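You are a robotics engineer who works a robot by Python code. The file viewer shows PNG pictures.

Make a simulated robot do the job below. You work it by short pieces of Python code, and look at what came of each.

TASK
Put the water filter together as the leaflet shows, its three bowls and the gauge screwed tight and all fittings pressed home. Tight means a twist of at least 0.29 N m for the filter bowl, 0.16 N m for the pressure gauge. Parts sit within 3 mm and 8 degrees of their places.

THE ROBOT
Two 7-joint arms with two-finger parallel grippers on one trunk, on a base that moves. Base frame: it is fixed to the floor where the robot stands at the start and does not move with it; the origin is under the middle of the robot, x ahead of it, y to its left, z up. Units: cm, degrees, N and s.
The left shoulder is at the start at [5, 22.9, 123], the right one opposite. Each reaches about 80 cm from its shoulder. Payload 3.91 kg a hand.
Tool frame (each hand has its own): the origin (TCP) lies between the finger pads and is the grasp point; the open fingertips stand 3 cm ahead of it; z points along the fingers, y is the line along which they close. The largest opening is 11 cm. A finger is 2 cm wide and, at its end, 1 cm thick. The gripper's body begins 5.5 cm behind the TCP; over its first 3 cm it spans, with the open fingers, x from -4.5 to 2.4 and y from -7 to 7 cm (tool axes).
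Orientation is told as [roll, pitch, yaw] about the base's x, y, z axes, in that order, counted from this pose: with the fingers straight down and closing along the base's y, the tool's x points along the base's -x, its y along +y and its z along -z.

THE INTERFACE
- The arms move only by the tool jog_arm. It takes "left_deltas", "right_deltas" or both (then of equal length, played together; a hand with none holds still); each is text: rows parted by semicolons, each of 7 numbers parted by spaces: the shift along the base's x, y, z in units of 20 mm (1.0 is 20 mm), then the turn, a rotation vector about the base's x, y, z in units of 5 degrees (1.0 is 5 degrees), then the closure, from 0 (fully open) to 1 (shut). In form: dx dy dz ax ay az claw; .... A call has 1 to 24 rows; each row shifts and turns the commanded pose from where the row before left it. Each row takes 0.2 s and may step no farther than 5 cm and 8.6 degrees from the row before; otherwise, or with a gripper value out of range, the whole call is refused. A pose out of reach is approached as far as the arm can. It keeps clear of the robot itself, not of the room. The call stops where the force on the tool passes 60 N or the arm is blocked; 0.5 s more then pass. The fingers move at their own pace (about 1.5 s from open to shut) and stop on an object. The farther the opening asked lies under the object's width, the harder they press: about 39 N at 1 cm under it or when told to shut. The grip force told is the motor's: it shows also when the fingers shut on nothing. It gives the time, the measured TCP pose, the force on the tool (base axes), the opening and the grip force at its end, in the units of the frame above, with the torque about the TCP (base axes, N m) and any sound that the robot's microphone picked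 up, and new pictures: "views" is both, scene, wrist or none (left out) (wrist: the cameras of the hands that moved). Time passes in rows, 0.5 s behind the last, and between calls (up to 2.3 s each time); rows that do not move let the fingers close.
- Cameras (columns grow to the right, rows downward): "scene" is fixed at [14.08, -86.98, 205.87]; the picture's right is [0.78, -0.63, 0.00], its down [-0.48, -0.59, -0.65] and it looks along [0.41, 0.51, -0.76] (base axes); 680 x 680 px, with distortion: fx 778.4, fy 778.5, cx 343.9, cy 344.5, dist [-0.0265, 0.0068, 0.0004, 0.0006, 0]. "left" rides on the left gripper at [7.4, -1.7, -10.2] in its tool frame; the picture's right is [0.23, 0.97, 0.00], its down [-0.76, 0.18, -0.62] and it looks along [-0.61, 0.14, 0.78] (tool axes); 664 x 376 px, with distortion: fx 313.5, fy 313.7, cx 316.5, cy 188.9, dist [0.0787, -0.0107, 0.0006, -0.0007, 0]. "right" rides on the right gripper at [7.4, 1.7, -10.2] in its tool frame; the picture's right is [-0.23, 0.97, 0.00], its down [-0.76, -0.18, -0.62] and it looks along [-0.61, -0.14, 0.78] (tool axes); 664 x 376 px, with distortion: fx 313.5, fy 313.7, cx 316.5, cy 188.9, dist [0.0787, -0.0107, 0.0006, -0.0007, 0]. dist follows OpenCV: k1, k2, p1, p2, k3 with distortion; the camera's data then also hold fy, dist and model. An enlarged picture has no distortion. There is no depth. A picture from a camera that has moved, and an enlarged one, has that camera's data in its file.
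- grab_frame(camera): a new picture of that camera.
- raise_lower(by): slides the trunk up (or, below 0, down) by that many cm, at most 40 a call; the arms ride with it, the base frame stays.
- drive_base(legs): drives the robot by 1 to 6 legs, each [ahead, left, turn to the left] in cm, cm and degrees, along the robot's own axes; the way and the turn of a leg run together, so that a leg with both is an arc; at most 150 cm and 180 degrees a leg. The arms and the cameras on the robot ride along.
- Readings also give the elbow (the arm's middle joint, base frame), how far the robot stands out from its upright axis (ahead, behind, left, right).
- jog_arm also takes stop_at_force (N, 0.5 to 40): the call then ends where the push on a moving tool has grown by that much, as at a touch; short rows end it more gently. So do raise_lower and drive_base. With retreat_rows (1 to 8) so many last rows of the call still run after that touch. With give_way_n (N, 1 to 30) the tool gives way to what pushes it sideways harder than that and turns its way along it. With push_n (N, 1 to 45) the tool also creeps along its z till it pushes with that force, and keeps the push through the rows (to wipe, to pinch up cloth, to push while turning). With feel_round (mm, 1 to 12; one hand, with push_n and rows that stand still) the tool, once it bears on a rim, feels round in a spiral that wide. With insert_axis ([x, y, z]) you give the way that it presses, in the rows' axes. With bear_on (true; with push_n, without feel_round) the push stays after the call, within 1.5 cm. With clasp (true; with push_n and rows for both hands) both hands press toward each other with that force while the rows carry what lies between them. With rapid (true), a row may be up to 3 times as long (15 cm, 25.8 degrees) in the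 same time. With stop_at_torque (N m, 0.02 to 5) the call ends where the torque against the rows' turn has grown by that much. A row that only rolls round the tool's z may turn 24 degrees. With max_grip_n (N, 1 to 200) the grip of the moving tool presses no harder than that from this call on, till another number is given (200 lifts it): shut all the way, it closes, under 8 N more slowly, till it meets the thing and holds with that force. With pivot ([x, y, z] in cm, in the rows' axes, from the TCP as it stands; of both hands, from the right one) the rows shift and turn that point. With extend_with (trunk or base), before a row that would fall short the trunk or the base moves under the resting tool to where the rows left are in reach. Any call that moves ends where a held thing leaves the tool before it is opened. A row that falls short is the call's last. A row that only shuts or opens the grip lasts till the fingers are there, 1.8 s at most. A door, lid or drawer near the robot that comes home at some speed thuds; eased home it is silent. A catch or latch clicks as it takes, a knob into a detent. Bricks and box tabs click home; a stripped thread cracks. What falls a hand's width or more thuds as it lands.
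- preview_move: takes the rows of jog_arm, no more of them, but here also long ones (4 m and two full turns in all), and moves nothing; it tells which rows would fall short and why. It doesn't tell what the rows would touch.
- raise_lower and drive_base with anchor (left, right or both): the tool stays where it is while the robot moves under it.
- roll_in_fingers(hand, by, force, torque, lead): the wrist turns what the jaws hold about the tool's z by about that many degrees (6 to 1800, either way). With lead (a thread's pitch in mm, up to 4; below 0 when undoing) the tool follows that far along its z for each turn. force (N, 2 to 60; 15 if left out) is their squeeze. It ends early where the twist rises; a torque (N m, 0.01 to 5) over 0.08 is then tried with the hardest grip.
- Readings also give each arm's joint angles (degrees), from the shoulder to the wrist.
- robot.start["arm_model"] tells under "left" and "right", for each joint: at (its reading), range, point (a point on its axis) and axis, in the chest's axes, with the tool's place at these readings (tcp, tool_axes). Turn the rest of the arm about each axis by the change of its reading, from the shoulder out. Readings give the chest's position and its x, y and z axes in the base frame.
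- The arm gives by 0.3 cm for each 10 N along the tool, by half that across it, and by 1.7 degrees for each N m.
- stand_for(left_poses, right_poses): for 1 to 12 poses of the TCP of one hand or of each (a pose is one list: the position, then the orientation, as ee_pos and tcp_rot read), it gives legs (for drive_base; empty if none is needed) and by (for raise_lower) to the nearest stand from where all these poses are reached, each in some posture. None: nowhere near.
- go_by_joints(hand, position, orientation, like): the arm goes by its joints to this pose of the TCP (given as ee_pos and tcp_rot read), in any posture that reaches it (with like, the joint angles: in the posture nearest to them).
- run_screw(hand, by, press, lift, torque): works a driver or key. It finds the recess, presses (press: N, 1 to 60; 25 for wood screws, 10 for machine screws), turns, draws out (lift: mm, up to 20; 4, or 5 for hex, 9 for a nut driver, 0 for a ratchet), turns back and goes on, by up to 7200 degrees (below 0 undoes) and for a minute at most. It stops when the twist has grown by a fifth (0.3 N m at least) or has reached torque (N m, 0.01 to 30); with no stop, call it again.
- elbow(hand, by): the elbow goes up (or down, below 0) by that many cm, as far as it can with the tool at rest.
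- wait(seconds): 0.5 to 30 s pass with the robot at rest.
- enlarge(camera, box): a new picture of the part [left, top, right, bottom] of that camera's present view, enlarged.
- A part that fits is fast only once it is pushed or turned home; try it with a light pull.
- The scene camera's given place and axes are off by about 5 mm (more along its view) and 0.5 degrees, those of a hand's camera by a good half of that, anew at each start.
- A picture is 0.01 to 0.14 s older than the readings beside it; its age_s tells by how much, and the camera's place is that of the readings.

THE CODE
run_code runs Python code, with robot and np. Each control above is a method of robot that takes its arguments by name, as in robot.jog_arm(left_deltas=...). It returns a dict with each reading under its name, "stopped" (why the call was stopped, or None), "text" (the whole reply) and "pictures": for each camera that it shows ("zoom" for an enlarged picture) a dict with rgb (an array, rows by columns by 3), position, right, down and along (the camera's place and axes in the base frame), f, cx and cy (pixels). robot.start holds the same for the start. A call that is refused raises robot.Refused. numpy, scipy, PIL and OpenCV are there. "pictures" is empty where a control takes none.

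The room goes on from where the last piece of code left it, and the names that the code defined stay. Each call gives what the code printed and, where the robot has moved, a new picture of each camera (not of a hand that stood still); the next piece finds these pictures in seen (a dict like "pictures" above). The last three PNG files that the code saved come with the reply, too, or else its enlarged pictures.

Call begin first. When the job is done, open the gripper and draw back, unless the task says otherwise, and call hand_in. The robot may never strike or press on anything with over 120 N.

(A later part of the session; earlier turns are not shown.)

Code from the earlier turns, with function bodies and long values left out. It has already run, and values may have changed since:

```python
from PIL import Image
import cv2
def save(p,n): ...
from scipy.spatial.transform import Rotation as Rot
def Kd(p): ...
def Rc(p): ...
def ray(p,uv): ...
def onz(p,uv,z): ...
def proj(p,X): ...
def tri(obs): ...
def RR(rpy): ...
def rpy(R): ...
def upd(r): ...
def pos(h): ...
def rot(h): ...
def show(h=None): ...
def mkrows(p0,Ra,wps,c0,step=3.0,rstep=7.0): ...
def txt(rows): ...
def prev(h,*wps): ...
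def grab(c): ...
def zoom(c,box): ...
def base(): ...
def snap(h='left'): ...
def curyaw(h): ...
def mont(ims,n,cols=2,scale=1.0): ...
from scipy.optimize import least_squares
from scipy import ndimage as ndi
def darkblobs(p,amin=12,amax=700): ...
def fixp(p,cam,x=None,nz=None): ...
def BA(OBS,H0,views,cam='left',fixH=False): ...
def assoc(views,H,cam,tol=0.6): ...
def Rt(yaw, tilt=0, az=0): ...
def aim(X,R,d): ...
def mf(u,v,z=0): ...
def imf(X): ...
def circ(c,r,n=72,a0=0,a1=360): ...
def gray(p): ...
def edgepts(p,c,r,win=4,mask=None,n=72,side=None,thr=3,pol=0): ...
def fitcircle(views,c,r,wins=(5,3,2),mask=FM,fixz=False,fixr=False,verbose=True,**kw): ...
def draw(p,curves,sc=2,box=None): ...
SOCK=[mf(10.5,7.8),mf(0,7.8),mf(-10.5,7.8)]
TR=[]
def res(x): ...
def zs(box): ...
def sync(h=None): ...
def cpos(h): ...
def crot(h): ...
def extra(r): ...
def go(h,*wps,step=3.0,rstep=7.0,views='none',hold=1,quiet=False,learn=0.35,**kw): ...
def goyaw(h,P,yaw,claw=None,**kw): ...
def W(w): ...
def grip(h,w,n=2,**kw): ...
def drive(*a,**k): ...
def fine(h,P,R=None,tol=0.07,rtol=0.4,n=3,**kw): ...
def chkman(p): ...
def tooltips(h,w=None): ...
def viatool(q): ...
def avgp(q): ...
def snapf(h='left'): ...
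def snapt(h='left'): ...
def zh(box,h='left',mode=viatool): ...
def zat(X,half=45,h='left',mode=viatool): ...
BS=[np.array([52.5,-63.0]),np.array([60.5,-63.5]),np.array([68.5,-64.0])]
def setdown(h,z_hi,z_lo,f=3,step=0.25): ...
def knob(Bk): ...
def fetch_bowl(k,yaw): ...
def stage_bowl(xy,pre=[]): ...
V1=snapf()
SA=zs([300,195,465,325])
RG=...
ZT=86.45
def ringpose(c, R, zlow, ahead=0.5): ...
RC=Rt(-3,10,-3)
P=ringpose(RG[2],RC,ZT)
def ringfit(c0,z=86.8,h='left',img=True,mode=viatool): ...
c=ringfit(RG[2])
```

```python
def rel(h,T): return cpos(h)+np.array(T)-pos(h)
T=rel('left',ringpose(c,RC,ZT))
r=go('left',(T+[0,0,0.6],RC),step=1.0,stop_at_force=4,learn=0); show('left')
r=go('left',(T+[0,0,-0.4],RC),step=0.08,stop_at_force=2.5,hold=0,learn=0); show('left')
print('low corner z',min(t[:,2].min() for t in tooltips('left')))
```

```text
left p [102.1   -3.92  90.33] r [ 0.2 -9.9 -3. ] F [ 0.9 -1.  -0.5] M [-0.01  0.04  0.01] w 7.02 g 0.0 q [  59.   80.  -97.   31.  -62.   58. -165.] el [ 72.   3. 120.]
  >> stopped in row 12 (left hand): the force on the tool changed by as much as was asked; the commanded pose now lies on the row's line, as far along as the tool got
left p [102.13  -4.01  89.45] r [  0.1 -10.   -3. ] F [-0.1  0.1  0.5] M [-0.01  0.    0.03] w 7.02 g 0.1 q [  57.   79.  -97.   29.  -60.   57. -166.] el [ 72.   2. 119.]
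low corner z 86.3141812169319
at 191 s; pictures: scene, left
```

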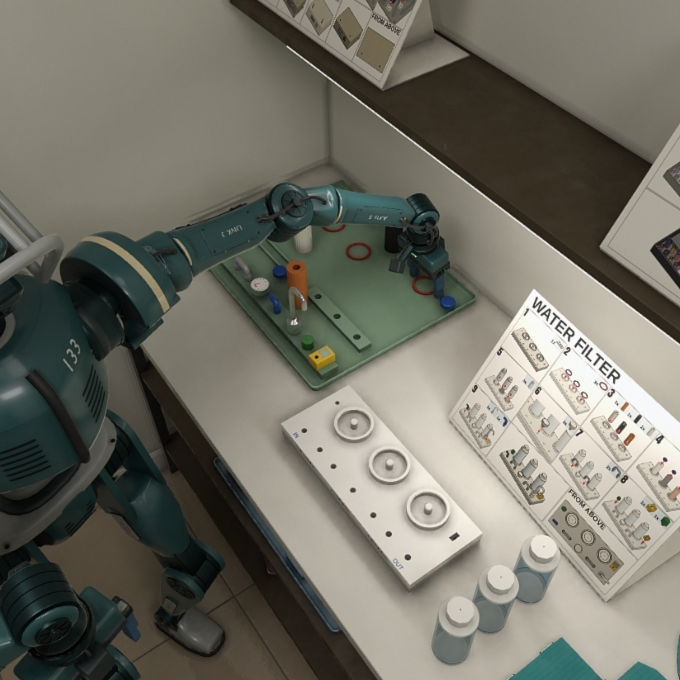

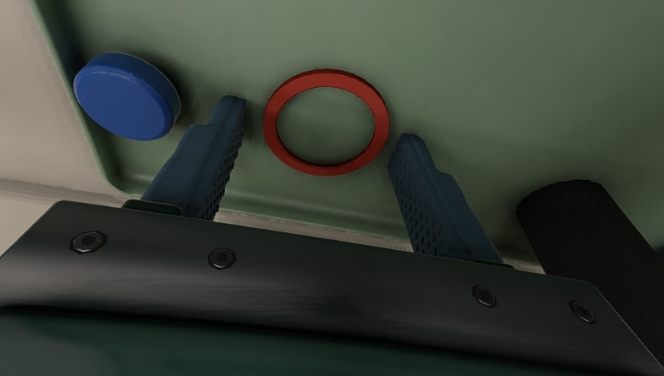

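```python
r=go('left',(None,None,1.0),hold=3,max_grip_n=10,learn=0); show('left')
r=go('left',(cpos('left')+[-0.3,0,2.5],),step=0.7,hold=2); show('left')
Q=zat(pos('left')+rot('left')[:,2]*3,75); save(Q,'a.png')
save(zs([385,245,465,325]),'b.png')
```

```text
left p [102.13  -4.01  89.45] r [  0.1 -10.   -3. ] F [-0.3  0.4  0.2] M [ 0.02  0.   -0.02] w 5.47 g 10.4 q [  57.   79.  -97.   29.  -60.   57. -166.] el [ 71.   2. 119.]
left p [101.61  -3.99  92.08] r [  0.1 -10.   -3. ] F [0.4 1.4 0.7] M [ 0.01 -0.02  0.02] w 5.47 g 10.8 q [  68.   85. -100.   38.  -69.   60. -160.] el [ 71.   5. 121.]
at 194 s; pictures: scene, left, a.png, b.png
```

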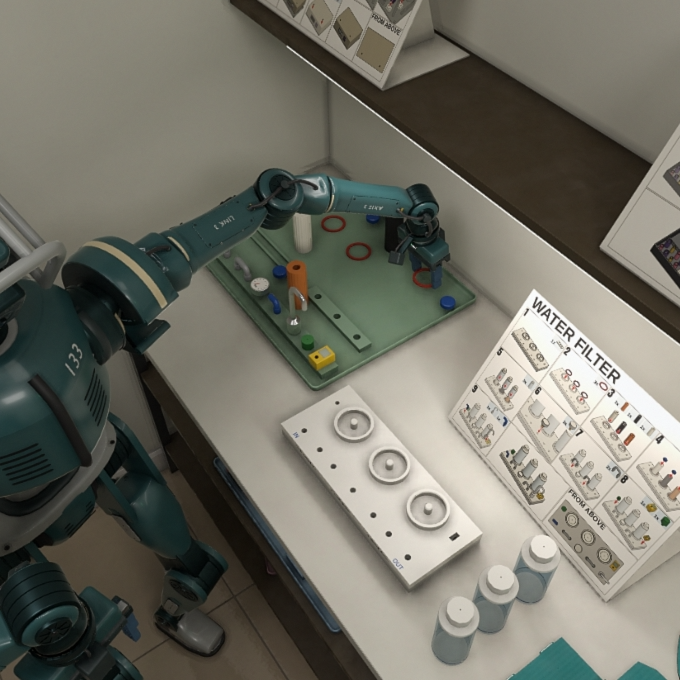

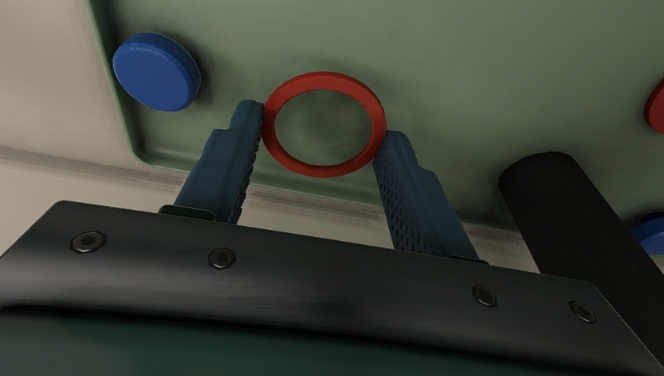

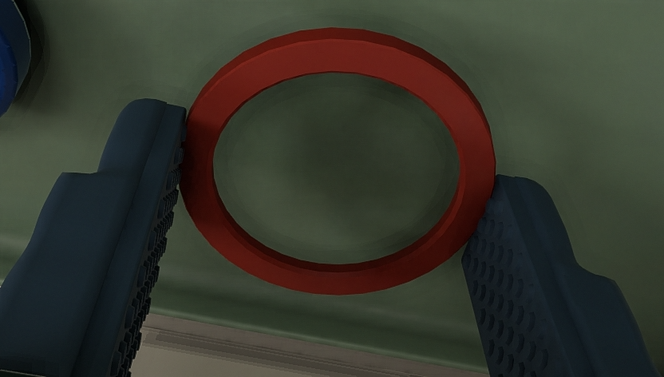

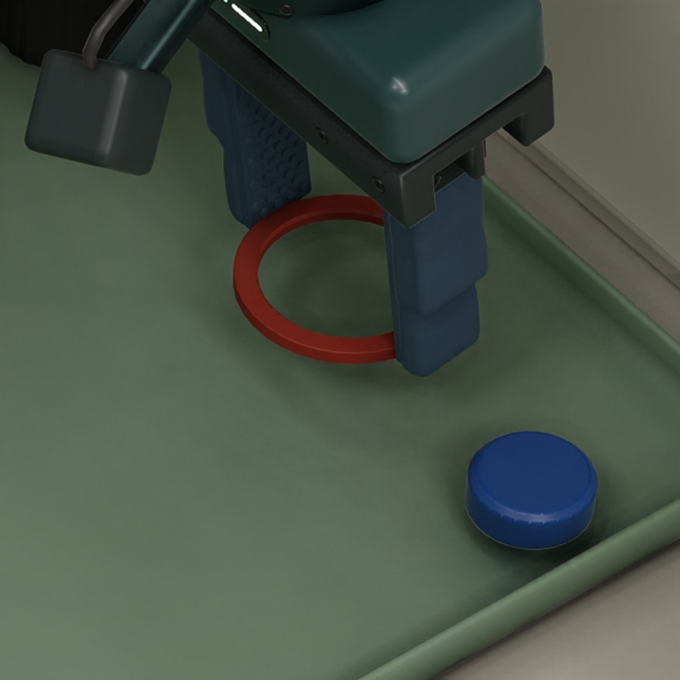

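```python
def circ3(c,n,r,h=0,N=90):
    n=np.array(n,float)/np.linalg.norm(n); a=np.cross(n,[0,1,0.]); a/=np.linalg.norm(a); b=np.cross(n,a); t=np.linspace(0,2*np.pi,N,endpoint=False)
    return np.array(c)+h*n+r*(np.cos(t)[:,None]*a+np.sin(t)[:,None]*b)
def search(p,uv,nn,win,thr=3):
    s=np.arange(-win,win+.01,0.25); g=gray(p); hh,ww=g.shape[:2]; out=np.full(uv.shape,np.nan)
    for i,u in enumerate(uv):
        if not(win<u[0]<ww-win-1 and win<u[1]<hh-win-1): continue
        P=u+s[:,None]*nn[i]; pr=np.stack([ndi.map_coordinates(g[...,k],[P[:,1],P[:,0]],order=1) for k in range(3)],1)
        m=ndi.gaussian_filter1d(np.linalg.norm(np.gradient(pr,0.25,axis=0),axis=1)/1.732,2); j=int(np.argmax(m))
        if m[j]<thr or j==0 or j==len(s)-1: continue
        out[i]=u+s[j]*nn[i]
    return out
def fitaxi(views,c,n,model,wins=(10,6,3,2),tilt_sd=3.0,z_sd=0.3,thr=1.5):
    # model: (radius, height, side) circles of a round part; fits centre and axis
    c0=np.array(c,float); n0=np.array(n,float); x=np.zeros(5)
    def pose(x): return c0+x[:3],Rot.from_rotvec([x[3],x[4],0],degrees=True).apply(n0)
    for w in wins:
        E=[]; cc,nn_=pose(x)
        for p in views:
            for r,h,side in model:
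                X=circ3(cc,nn_,r,h); uv=proj(p,X); t=np.roll(uv,-1,0)-np.roll(uv,1,0); nn=np.c_[t[:,1],-t[:,0]]; nn/=np.linalg.norm(nn,axis=1)[:,None]
                d=cc-p['position']; d-=nn_*(d@nn_); d/=np.linalg.norm(d); f=(X-cc-h*nn_)@d/r
                e=search(p,uv,nn,w,thr); ok=~np.isnan(e[:,0])
                if side=='far': ok&=f>-0.05
                if side=='near': ok&=f<0.05
                E.append((p,r,h,ok,e[ok],nn[ok]))
        def res(x):
            cc,nn_=pose(x)
            return np.concatenate([((proj(p,circ3(cc,nn_,r,h))[ok]-e)*nn).sum(1) for p,r,h,ok,e,nn in E])
        s=least_squares(lambda x:np.r_[res(x),x[3:]/tilt_sd*3,x[2]/z_sd*3],x,loss='cauchy',f_scale=1.0); x=s.x
    rr=res(x); cc,nn_=pose(x); print('fit',cc,'lean',np.degrees(nn_[:2]),'n',len(rr),'mad px',round(float(np.median(abs(rr))),2))
    return cc,nn_
RINGM=[(2.85,0,'far'),(2.85,-0.35,'near'),(2.28,0,'near'),(2.28,-0.35,'far')]
def tolocal(h,X): return rot(h).T@(np.array(X)-pos(h))
def ring_in_hand(h='left',guess=None):
    Q=zat(pos(h)+rot(h)[:,2]*3,75)
    g=pos(h)+rot(h)@guess
    cc,nn=fitaxi([Q],g,[0,0,1],RINGM)
    Image.fromarray(draw(Q,[circ3(cc,nn,r,hh) for r,hh,s in RINGM],2)).save('a.png')
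    return tolocal(h,cc),rot(h).T@nn
g=RC.T@(np.array([102.34,-4.01,86.7])-[102.13,-4.01,89.45]); print(g)
cl,nl=ring_in_hand('left',g); print(cl,nl)
```

```text
[0.27 0.01 2.74]
fit [101.93  -3.99  89.32] lean [-0.84 -0.16] n 159 mad px 0.33
[0.16 0.02 2.77] [-0.16 -0.   -0.99]
at 194 s; pictures: a.png
```

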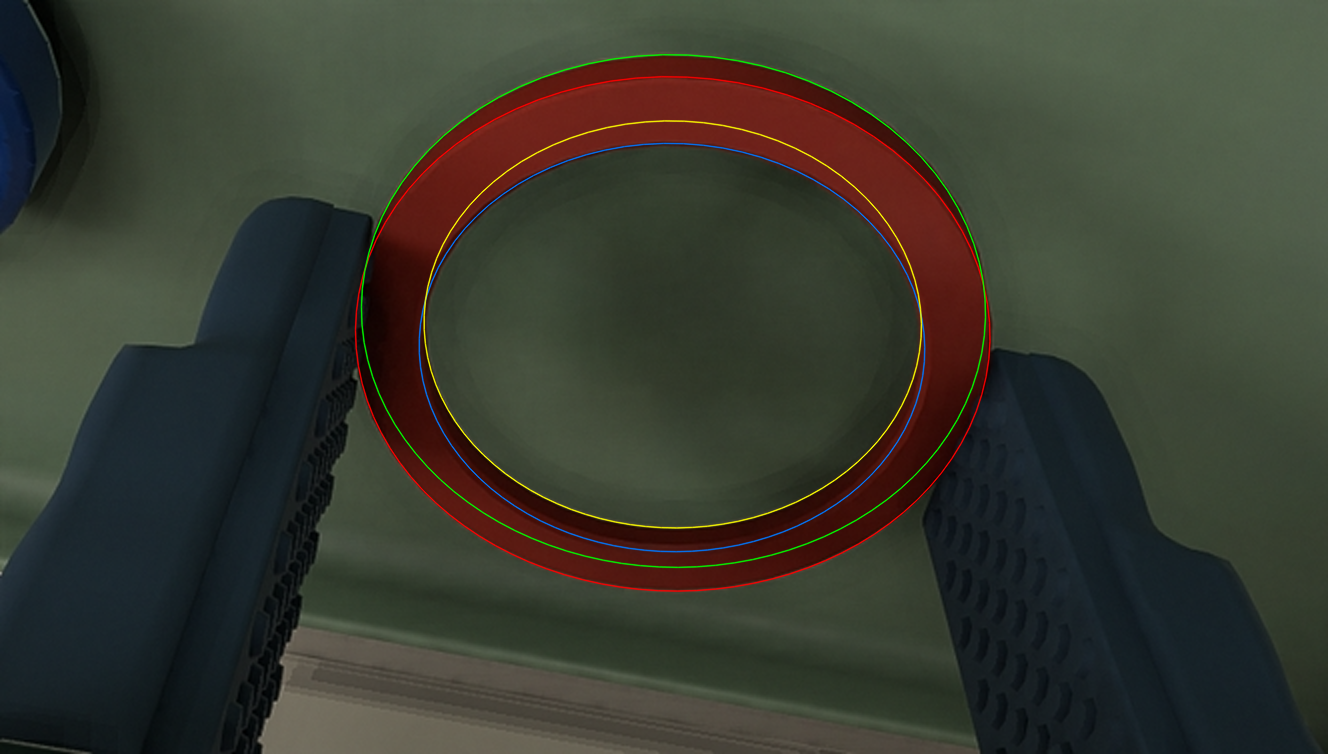

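```python
def sockfit(k,h='left',img=True,extra_curves=[],half=85):
    Q=zat(SOCK[k]+[0,0,1.0],half,h)
    cc,nn=fitaxi([Q],SOCK[k],[0,0,1],[(3.575,1.17,'near'),(3.575,0.0,'near'),(0.685,0.0,'near')],wins=(7,4,3,2),tilt_sd=0.05,z_sd=0.02)
    if img: Image.fromarray(draw(Q,[circ(cc+[0,0,1.17],3.575),circ(cc,3.575),circ(cc,0.685),circ(cc+[0,0,1.06],2.95)]+extra_curves,2)).save('a.png')
    print('socket off',cc-SOCK[k]); return cc
k=2
T=SOCK[k]+[0,0,1.2+0.35+1.2]-RC@cl
r=go('left',([93,-6,99],RC),([80,-14,104],RC),([68,-30,101],RC),(T+[0,0,3],RC),(T,RC),step=2.5,hold=2); show('left')
cc=sockfit(k,extra_curves=[circ3(pos('left')+rot('left')@cl,rot('left')@nl,2.85)])
print('ring - socket',pos('left')+rot('left')@cl-cc)
```

```text
left p [ 63.94 -45.12  95.14] r [ -0.3 -10.   -2.9] F [-0.3  0.7  0.1] M [ 0.   -0.01  0.01] w 5.47 g 10.5 q [  71.   45.  -78.   81. -112.   89.  -76.] el [ 67. -16. 116.]
fit [ 64.27 -45.08  89.66] lean [-0. -0.] n 97 mad px 0.36
socket off [-0.   0.1 -0. ]
ring - socket [-0.01 -0.05  2.72]
at 201 s; pictures: scene, left, a.png
```

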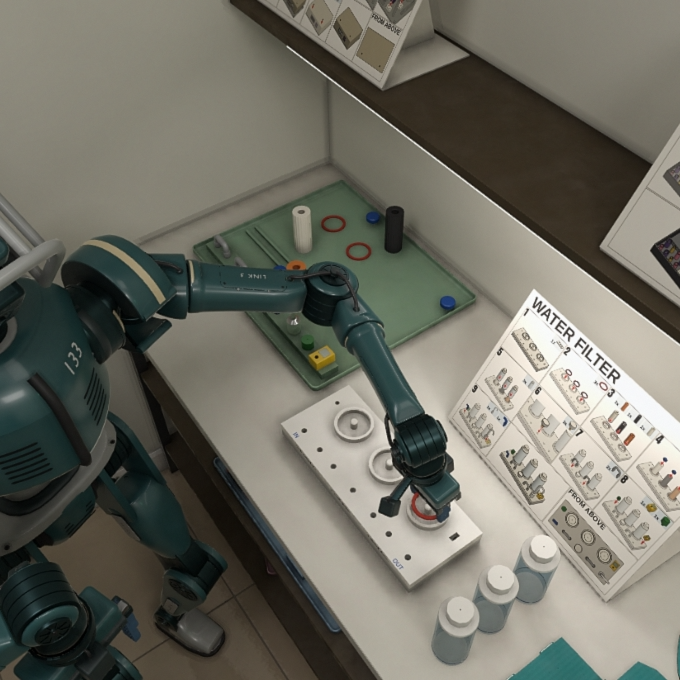

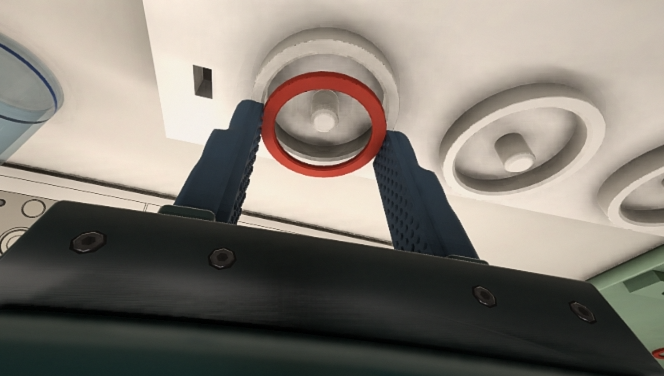

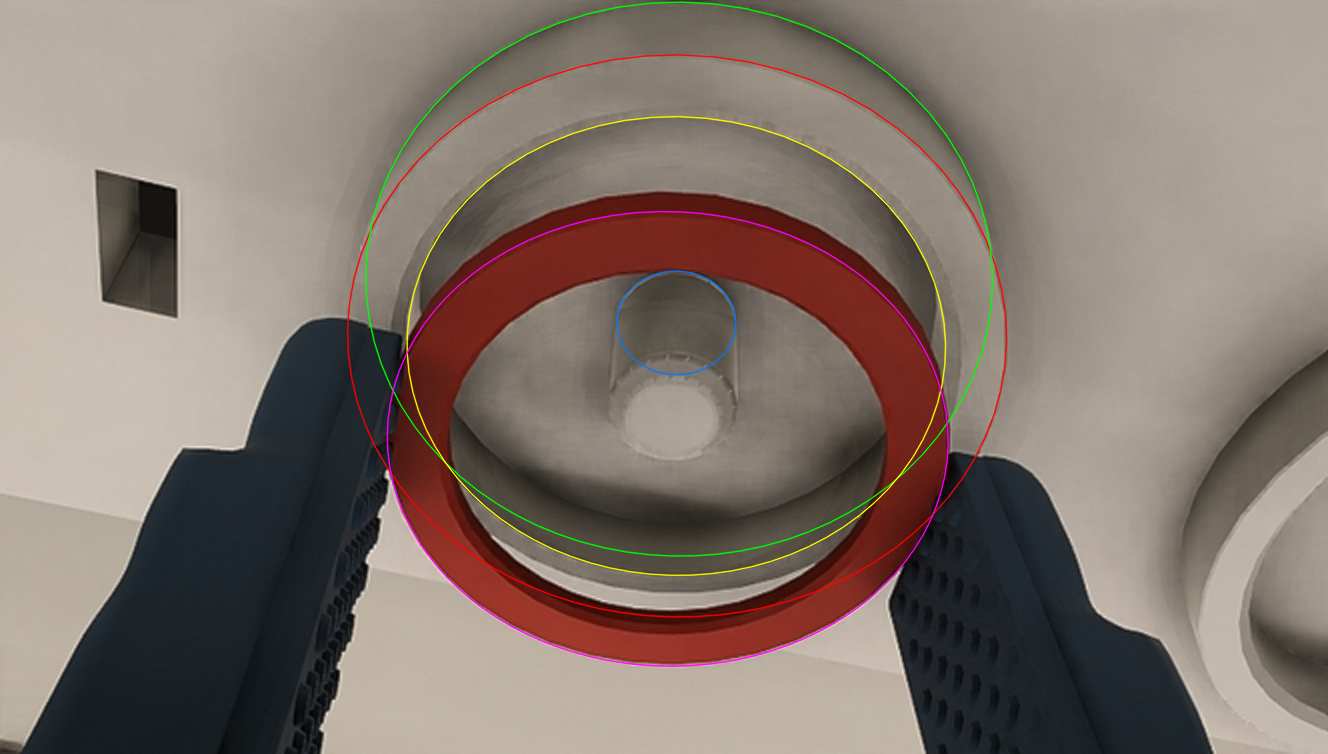

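```python
d=cc-(pos('left')+rot('left')@cl); T=cpos('left')+[d[0],d[1],d[2]+1.55]
r=go('left',(T+[0,0,0.35],),step=0.5,learn=0,stop_at_force=3)
r=go('left',(T+[0,0,-0.4],),step=0.08,learn=0,stop_at_force=2.5,hold=0); show('left')
cc=sockfit(k,extra_curves=[circ3(pos('left')+rot('left')@cl,rot('left')@nl,2.85)])
print('ring - socket',pos('left')+rot('left')@cl-cc)
```

```text
>> stopped in row 9 (left hand): the force on the tool changed by as much as was asked; the commanded pose now lies on the row's line, as far along as the tool got
left p [ 63.86 -45.13  93.88] r [ -0.2 -10.   -2.8] F [-0.4 -0.5  0.2] M [ 0.01  0.04 -0.01] w 5.47 g 9.9 q [  70.   45.  -78.   80. -113.   88.  -76.] el [ 67. -16. 115.]
fit [ 64.16 -45.14  89.55] lean [ 0. -0.] n 90 mad px 0.38
socket off [-0.12  0.05 -0.11]
ring - socket [0.02 0.   1.57]
at 204 s; pictures: scene, left, a.png
```

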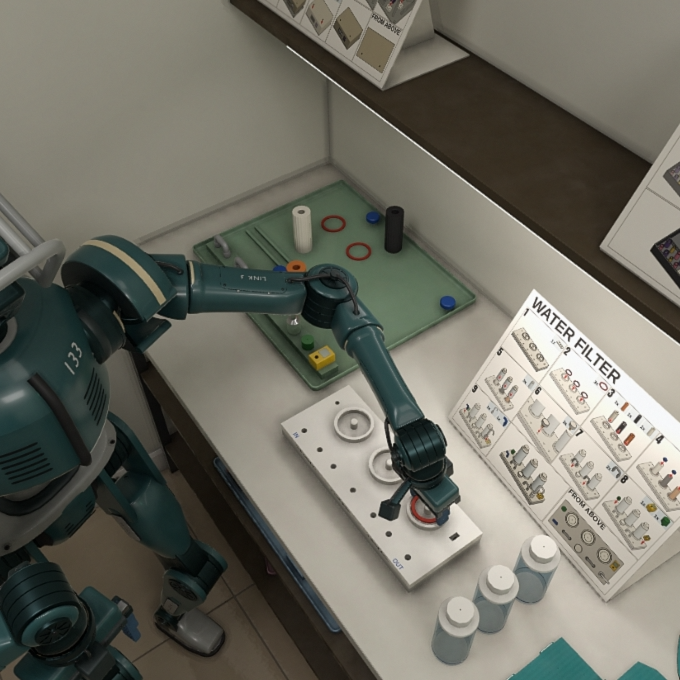

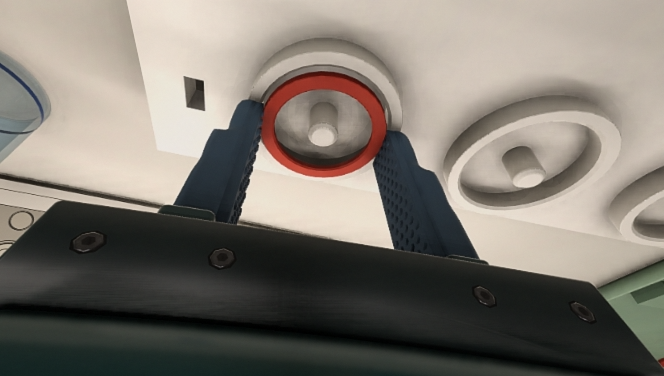

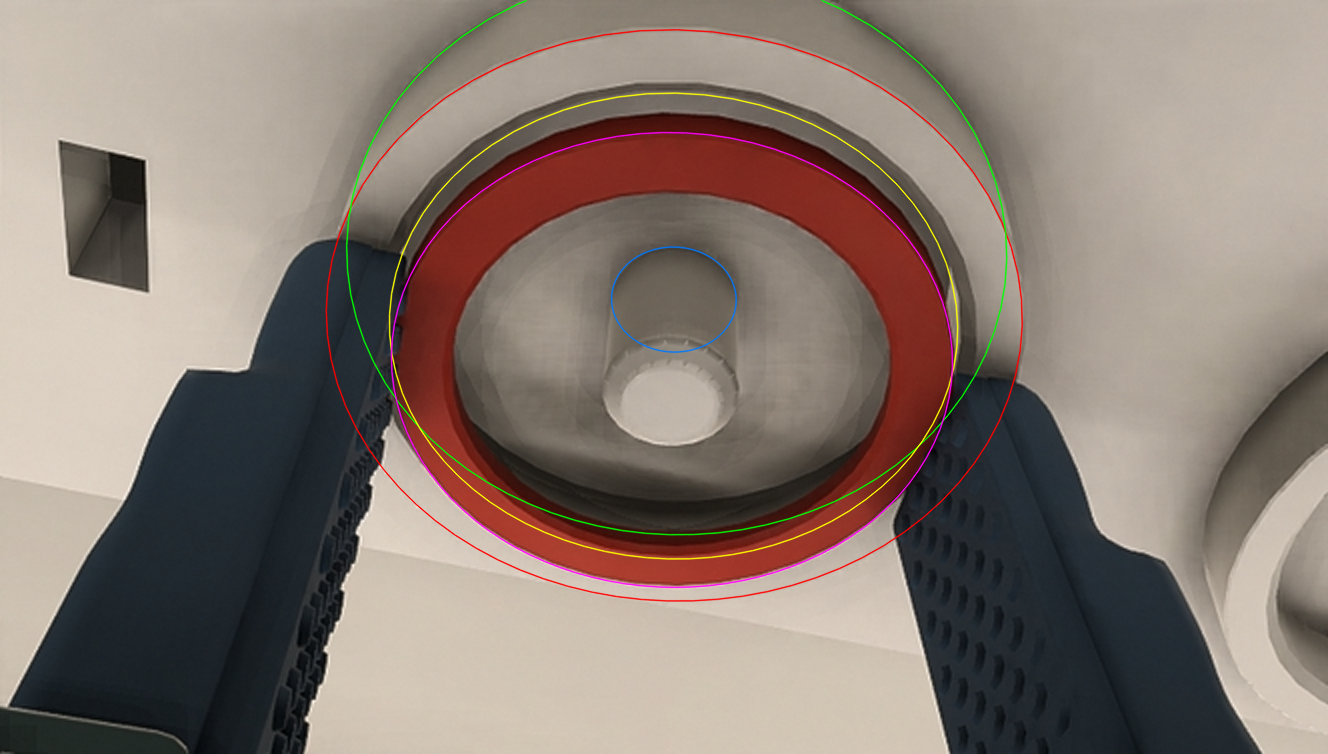

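```python
grip('left',6.6,n=3)
r=go('left',(cpos('left')+[0,0,2.0],),step=1.0,hold=2); show('left')
def ringcheck(k,h='left'):
    Q=zat(SOCK[k]+[0,0,0.8],85,h)
    cc,_=fitaxi([Q],SOCK[k],[0,0,1],[(3.575,1.17,'near'),(3.575,0.0,'near'),(0.685,0.0,'near')],wins=(7,4,3,2),tilt_sd=0.05,z_sd=0.02)
    c2,n2=fitaxi([Q],cc+[0,0,0.35],[0,0,1],[(2.28,0,'far'),(2.28,-0.35,'far'),(2.85,0,'far')],wins=(6,4,3,2))
    print('ring rel',c2-cc)
    Image.fromarray(draw(Q,[circ(cc+[0,0,0.35],2.85),circ(cc+[0,0,0.35],2.28),circ(cc,2.28)],2)).save('a.png')
ringcheck(k)
```

```text
left p [ 63.93 -45.18  95.81] r [ -0.2 -10.   -2.8] F [ 0.7 -0.1 -0.2] M [0.01 0.01 0.  ] w 6.56 g 0.1 q [  72.   45.  -77.   81. -112.   90.  -76.] el [ 67. -16. 116.]
fit [ 64.24 -45.09  89.56] lean [0. 0.] n 112 mad px 0.42
fit [ 63.92 -45.17  90.01] lean [-8.   -1.77] n 128 mad px 0.61
ring rel [-0.32 -0.08  0.46]
at 206 s; pictures: scene, left, a.png
```

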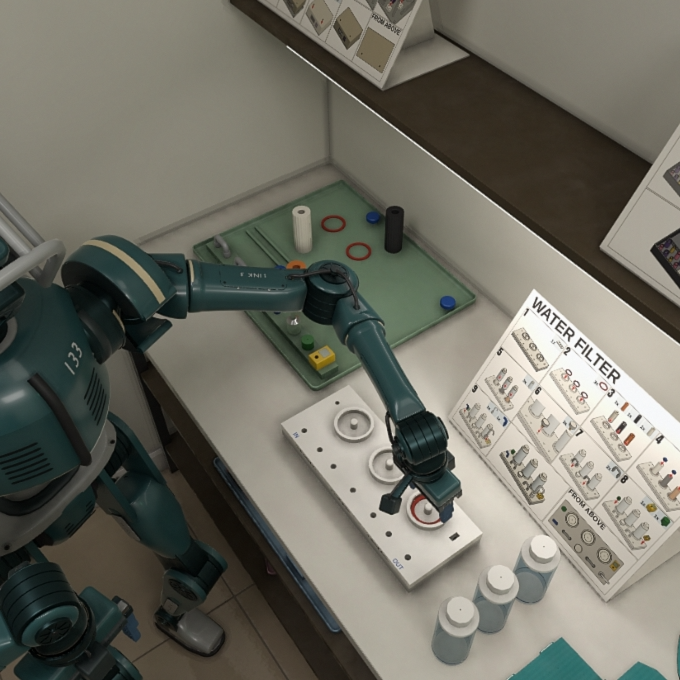

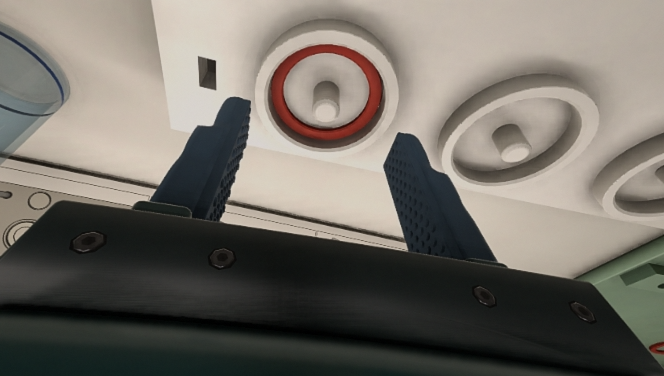

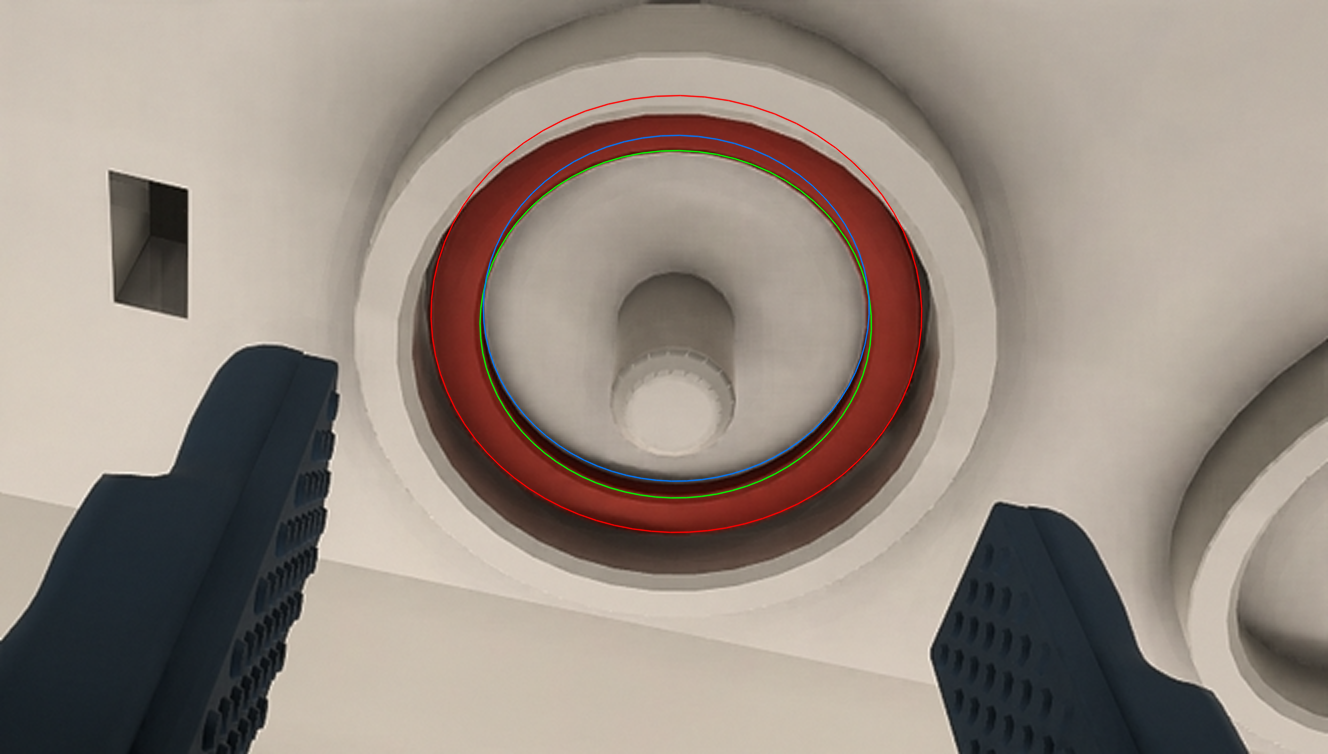

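```python
r=go('left',([66,-38,104],[0,0,0],W(7.0)))
r=goyaw('left',[78,-16,106],195); show('left')
RB=Rt(198,10,18); P=ringpose(RG[1],RB,ZT)
path=[([90,0,105],RB),(P+[-0.5,0,13],RB),(P+[0,0,3],RB)]
print(prev('left',*path,(P,RB)))
```

```text
left p [ 78.09 -16.1  106.25] r [   0.1   -0.1 -164.7] F [-0.6 -0.1 -0.4] M [0.02 0.01 0.01] w 7.0 g 0.1 q [ 66. 102. -66. 105. -85.  89.  91.] el [ 69.  12. 126.]
every row is in reach
at 215 s; pictures: scene, left
```

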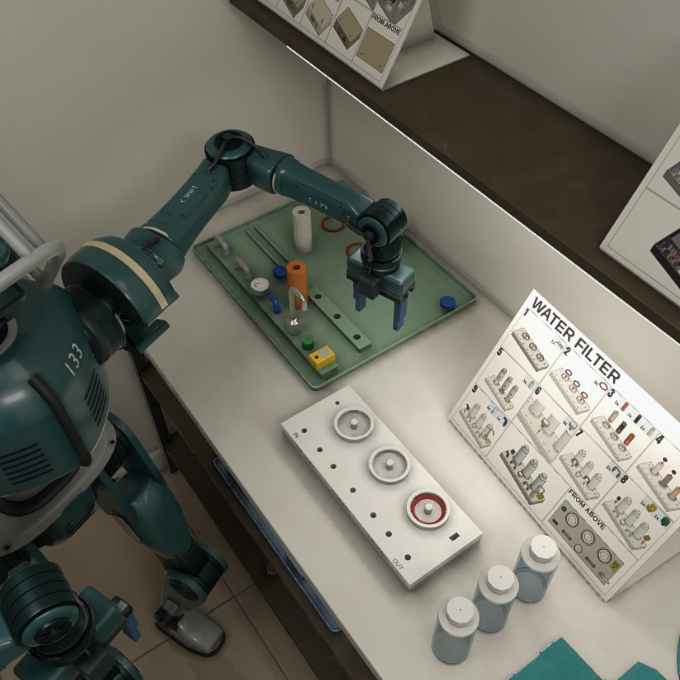

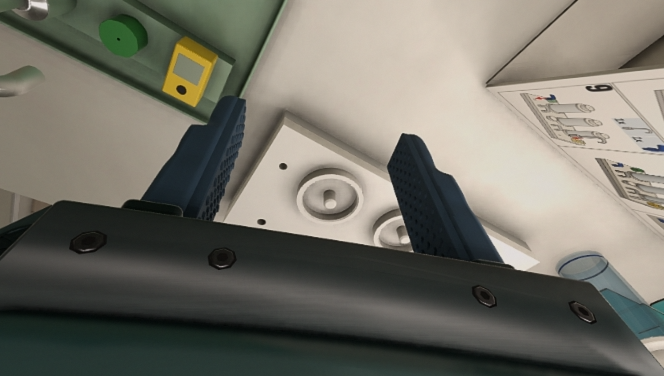

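```python
def boxpts(x0,x1,y0,y1,z0,z1,d=0.5):
    g=np.stack(np.meshgrid(*[np.linspace(a,b,max(2,int((b-a)/d)+1)) for a,b in ((x0,x1),(y0,y1),(z0,z1))],indexing='ij'),-1)
    m=np.ones(g.shape[:3],bool); m[1:-1,1:-1,1:-1]=False; return g[m]
def handpts(w,h='left'):
    s=-1 if h=='left' else 1
    parts={'finger':np.vstack([boxpts(-1,1,w/2,w/2+1.1,0.8,3),boxpts(-1,1,-w/2-1.1,-w/2,0.8,3),boxpts(-1.2,1.2,w/2,w/2+1.7,-5.5,0.8),boxpts(-1.2,1.2,-w/2-1.7,-w/2,-5.5,0.8)]),
     'body':boxpts(-4.5,2.4,-7,7,-8.5,-5.5,0.7),'housing':boxpts(-4.5,2.6,-6.5,6.5,-12,-8.5,0.7),
     'wrist':np.vstack([circ([0,0,z],4.3,36) for z in np.arange(-23,-11,1.)]),'cam':boxpts(5.2,10.3,s*1.9-2.3,s*1.9+2.3,-14,-8.8,0.7)}
    return parts
OBST={'white':(89.32,22.58,2.0,96.9),'black':(105.24,9.94,2.0,96.9),'orange':(78.15,9.41,2.0,96.9),'tap':(71.9,1.9,1.6,102),'spout':(71.7,-2,1.2,102),
 'cap1':(79.75,18.35,1.5,88.4),'cap2':(107.25,19.35,1.5,88.4),'cap3':(101.6,-11.42,1.5,88.4),
 'sb0':(52.5,-63.1,2.85,101),'sb1':(60.5,-63.4,2.85,101),'sb2':(68.6,-64.05,2.85,101)}
def clear(P,R,w,h='left',skip=(),n=3):
    out=[]
    for nm,pts in handpts(w,h).items():
        X=np.array(P)+pts@R.T
        for k,(x,y,r,zt) in OBST.items():
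            if k in skip: continue
            dr=np.hypot(X[:,0]-x,X[:,1]-y)-r; dz=X[:,2]-zt
            d=np.where((dr>0)&(dz>0),np.hypot(dr,dz),np.maximum(dr,dz)).min(); out.append((round(float(d),1),nm,k))
        out.append((round(float((112.1+0.05*X[:,1]-X[:,0]).min()),1),nm,'wall'))
        dx=88.3+0.07*X[:,1]-X[:,0]; dz=132.5-X[:,2]; out.append((round(float(np.where((dx>0)&(dz>0),np.hypot(dx,dz),np.maximum(dx,dz)).min()),1),nm,'shelf'))
    return sorted(out)[:n]
sc=fixp(grab('scene'),'scene'); zz=zs([330,190,450,340])
im=zz['rgb'].copy()
for nm,pts in handpts(7.0).items():
    uv=proj(zz,pos('left')+pts@rot('left').T); cv2.polylines(im,[cv2.convexHull(uv.astype(np.int32))],True,(255,255,0),1)
Image.fromarray(im).save('b.png')
for dz in (13,8,4,0): print(clear(P+[0,0,dz],RB,7.0))
r=go('left',*path,step=2.5,hold=2); show('left')
c=ringfit(RG[1])
```

```text
[(3.8, 'finger', 'black'), (6.5, 'wrist', 'shelf'), (6.7, 'cam', 'wall')]
[(2.5, 'finger', 'black'), (5.4, 'finger', 'white'), (5.8, 'body', 'white')]
[(2.5, 'finger', 'black'), (2.6, 'body', 'white'), (3.5, 'body', 'black')]
[(2.2, 'body', 'white'), (2.5, 'body', 'black'), (2.5, 'finger', 'black')]
left p [98.09 13.62 92.55] r [  -0.2   10.1 -162.2] F [-0.3 -0.1 -0.1] M [-0.01 -0.01 -0.02] w 7.0 g 0.1 q [  82.  106. -118.   50.  -69.   56.   30.] el [ 68.  15. 123.]
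ring [97.9  13.54 86.8 ] [97.93 13.56] [97.91 13.54]
at 219 s; pictures: scene, left, b.png, a.png
```

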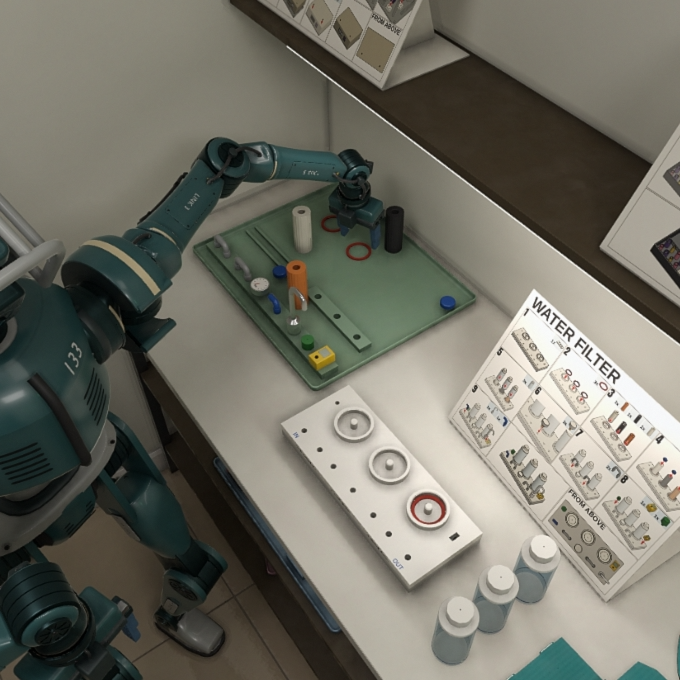

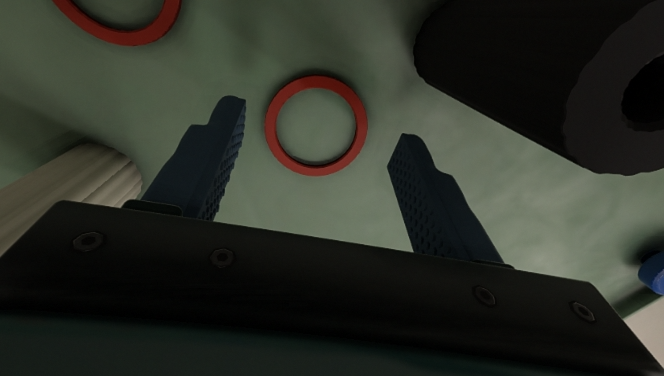

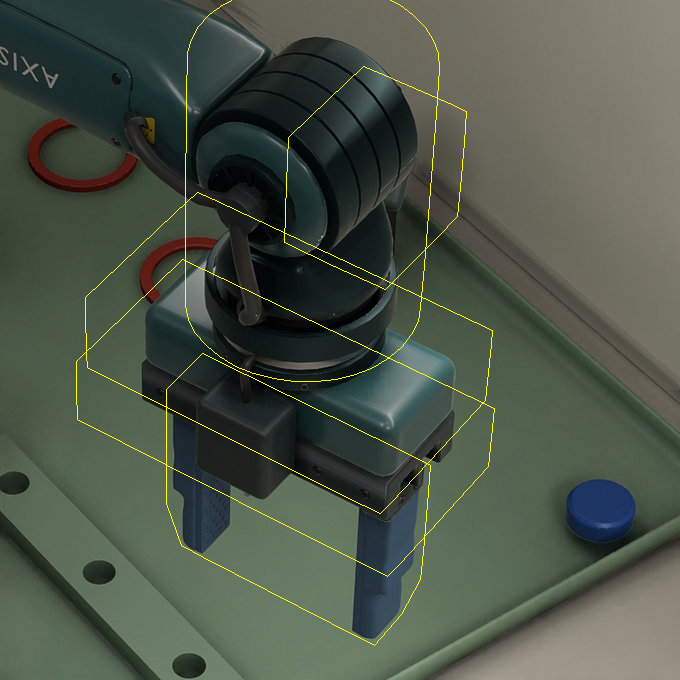

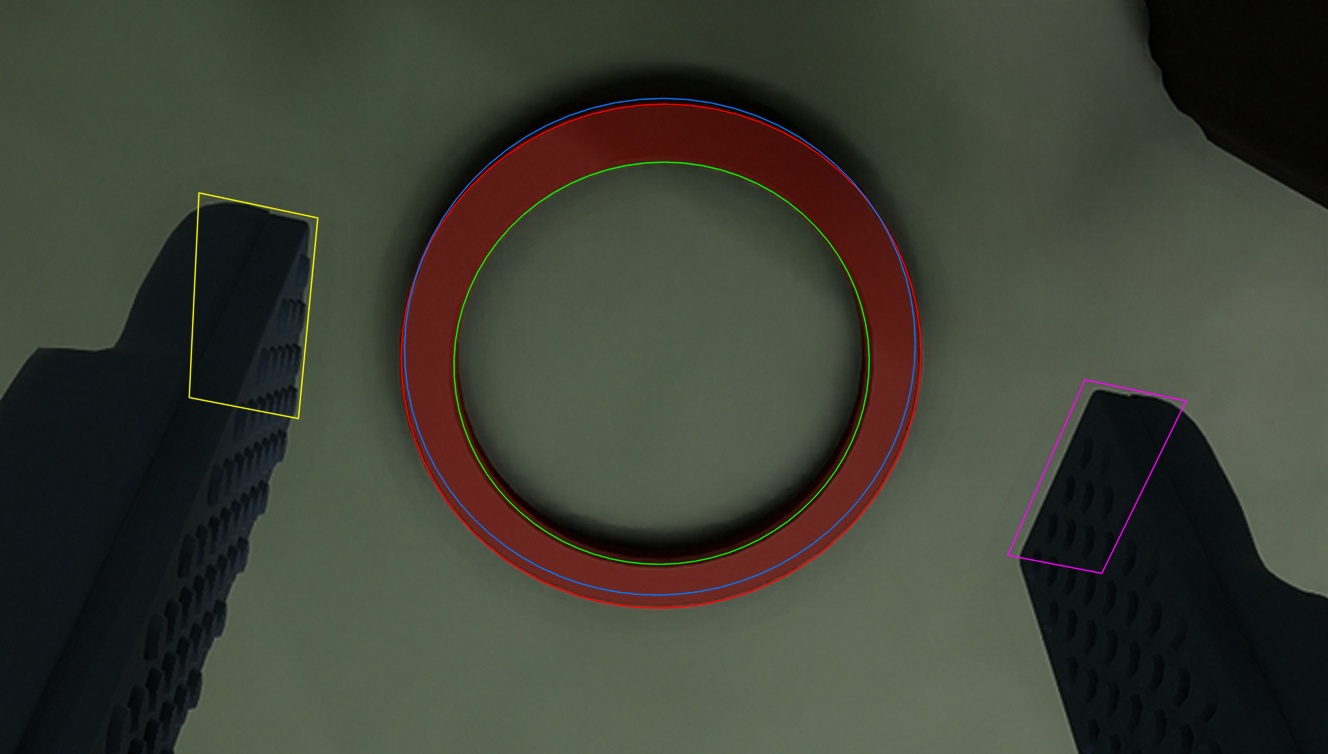

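```python
def pick_ring(c,R):
    T=rel('left',ringpose(c,R,ZT,0.6))
    r=go('left',(T+[0,0,0.5],R),step=1.0,stop_at_force=4,learn=0); assert not r['stopped']
    r=go('left',(T+[0,0,-0.5],R),step=0.08,stop_at_force=2.5,hold=0,learn=0); show('left'); assert r['stopped']
    low=min(t[:,2].min() for t in tooltips('left')); print('low corner z',low); assert low<86.6
    g=tolocal('left',[c[0],c[1],low+0.4]); g[1]=0
    r=go('left',(None,None,1.0),hold=3,max_grip_n=10,learn=0); show('left')
    r=go('left',(cpos('left')+[0,0,2.5],),step=0.7,hold=2); show('left')
    return ring_in_hand('left',g)
cl,nl=pick_ring(c,RB); print(cl,nl)
```

```text
>> stopped in row 11 (left hand): the force on the tool changed by as much as was asked; the commanded pose now lies on the row's line, as far along as the tool got
left p [97.69 13.3  89.56] r [  -0.2   10.1 -162.2] F [-0.3 -0.8  0.3] M [-0.04  0.    0.01] w 7.0 g 0.1 q [  84.  104. -128.   49.  -63.   51.   29.] el [ 68.  14. 123.]
low corner z 86.41567721939242
left p [97.74 13.27 89.48] r [  -0.2   10.1 -162.2] F [ 0.3  0.1 -0.1] M [-0.02  0.01 -0.03] w 5.48 g 10.5 q [  84.  104. -128.   49.  -62.   51.   28.] el [ 68.  14. 122.]
left p [97.81 13.26 91.9 ] r [  -0.2   10.1 -162.2] F [0.4 0.  0.4] M [-0.03  0.02  0.  ] w 5.48 g 9.5 q [  80.  106. -118.   52.  -68.   55.   31.] el [ 67.  15. 123.]
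fit [98.11 13.47 89.61] lean [-2.07  0.38] n 46 mad px 0.54
[-0.06 -0.1   2.32] [ 0.14 -0.02 -0.99]
at 227 s; pictures: scene, left, a.png
```

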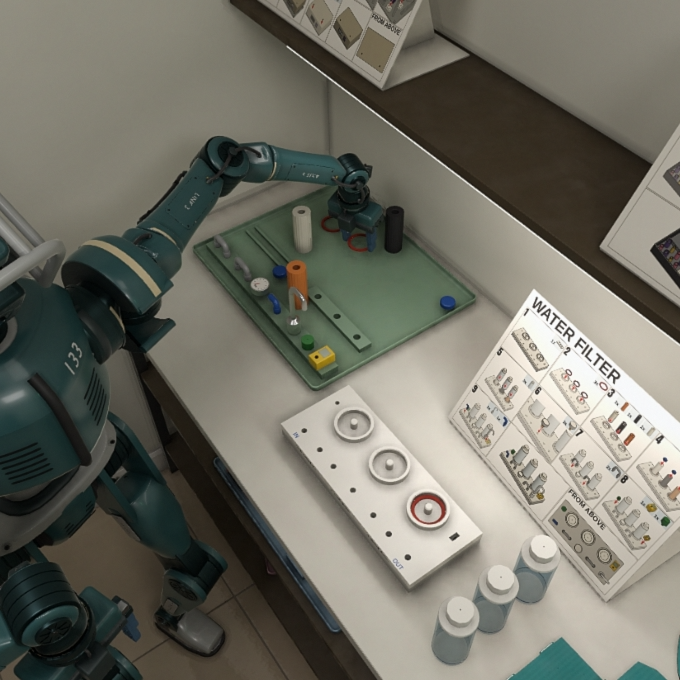

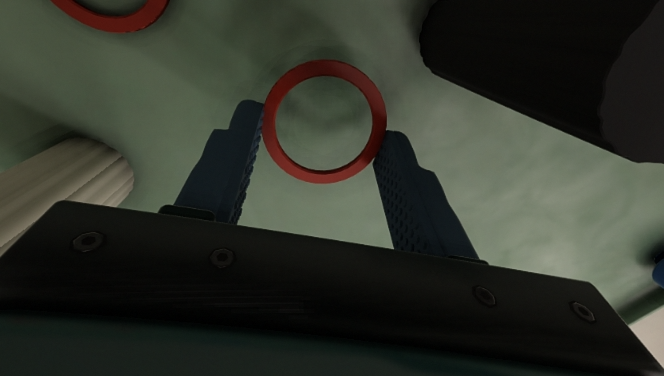

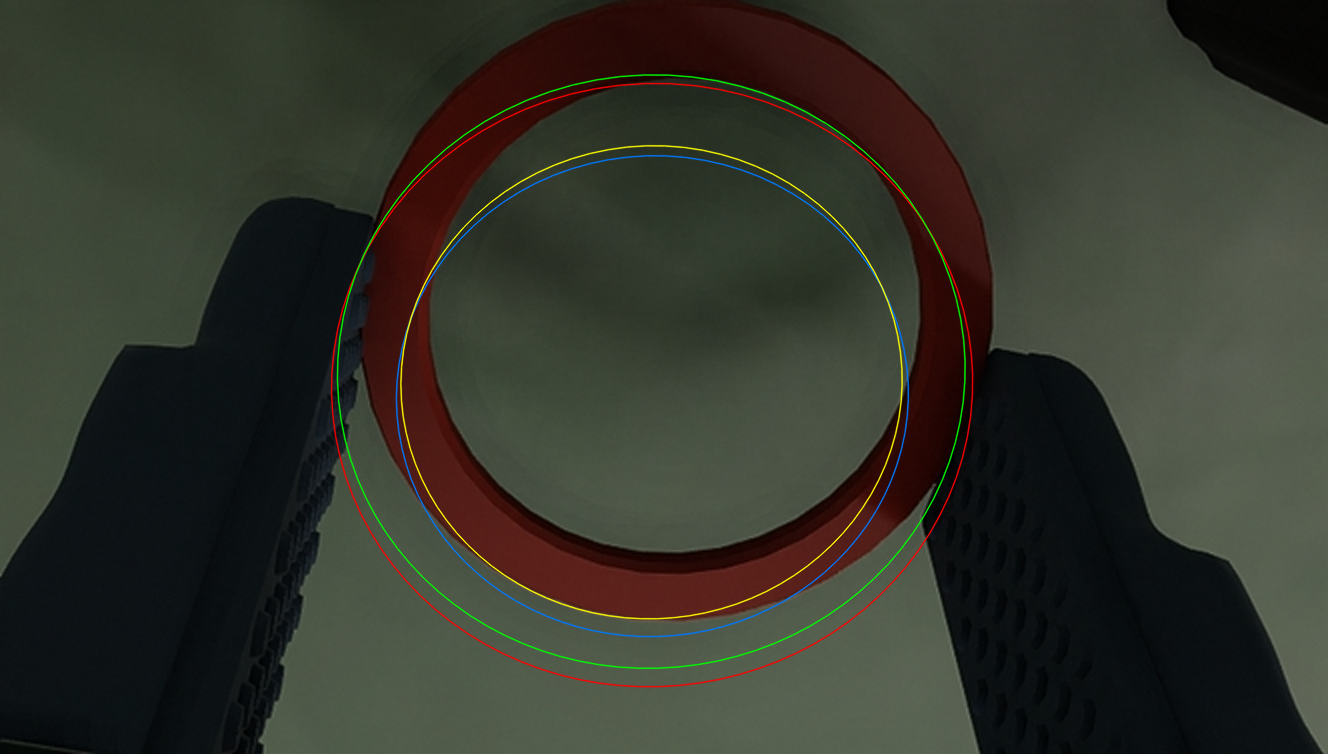

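```python
def ring_in_hand(h='left',guess=None):
    Q=zat(pos(h)+rot(h)[:,2]*3,85)
    g=pos(h)+rot(h)@guess
    im=Q['rgb'].astype(int); m=(im[...,0]>im[...,1]*1.7)&(im[...,0]>im[...,2]*1.7)&(im[...,0]>30)
    ys,xs=np.nonzero(ndi.binary_opening(m,iterations=2)); X=onz(Q,np.c_[xs,ys][::5],g[2]-0.12)[:,:2]; X=X[np.linalg.norm(X-g[:2],axis=1)<4]
    g[:2]=least_squares(lambda x:np.linalg.norm(X-x,axis=1)-2.57,g[:2]).x
    cc,nn=fitaxi([Q],g,[0,0,1],RINGM)
    Image.fromarray(draw(Q,[circ3(cc,nn,r,hh) for r,hh,s in RINGM],2)).save('a.png')
    return tolocal(h,cc),rot(h).T@nn
cl,nl=ring_in_hand('left',np.array([-0.2,0,2.75])); print(cl,nl)
```

```text
fit [98.7  13.52 89.18] lean [-0.22 -1.17] n 153 mad px 0.42
[0.43 0.03 2.84] [ 0.17  0.01 -0.99]
at 227 s; pictures: a.png
```

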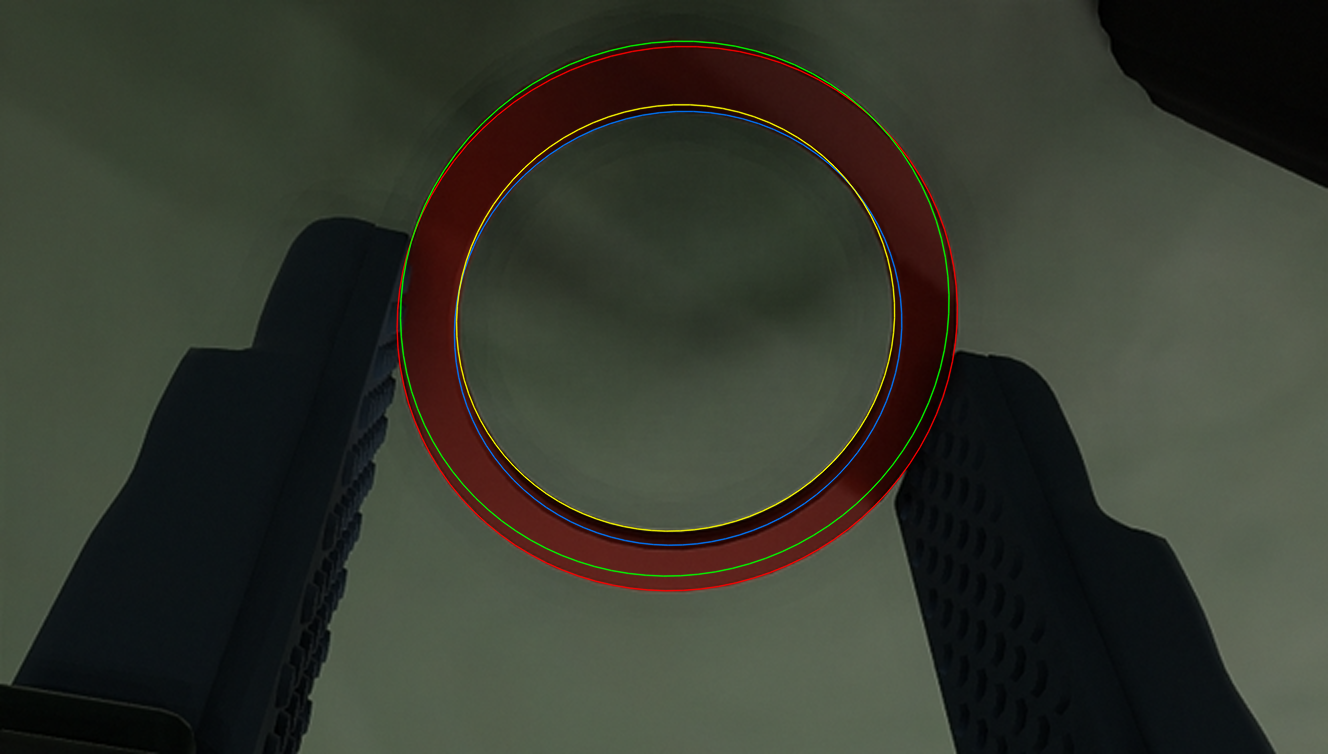

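```python
r=upd(robot.wait(seconds=4)); show('left')
cl2,nl2=ring_in_hand('left',cl); print(cl2,nl2)
```

```text
left p [97.81 13.26 91.9 ] r [  -0.2   10.1 -162.2] F [-0.2 -0.7 -0.7] M [-0.02  0.03  0.01] w 5.48 g 10.5 q [  80.  106. -118.   52.  -68.   55.   31.] el [ 68.  15. 123.]
fit [98.7  13.52 89.17] lean [-0.04 -1.3 ] n 153 mad px 0.4
[0.43 0.03 2.85] [ 0.17  0.02 -0.99]
at 231 s; pictures: scene, a.png
```

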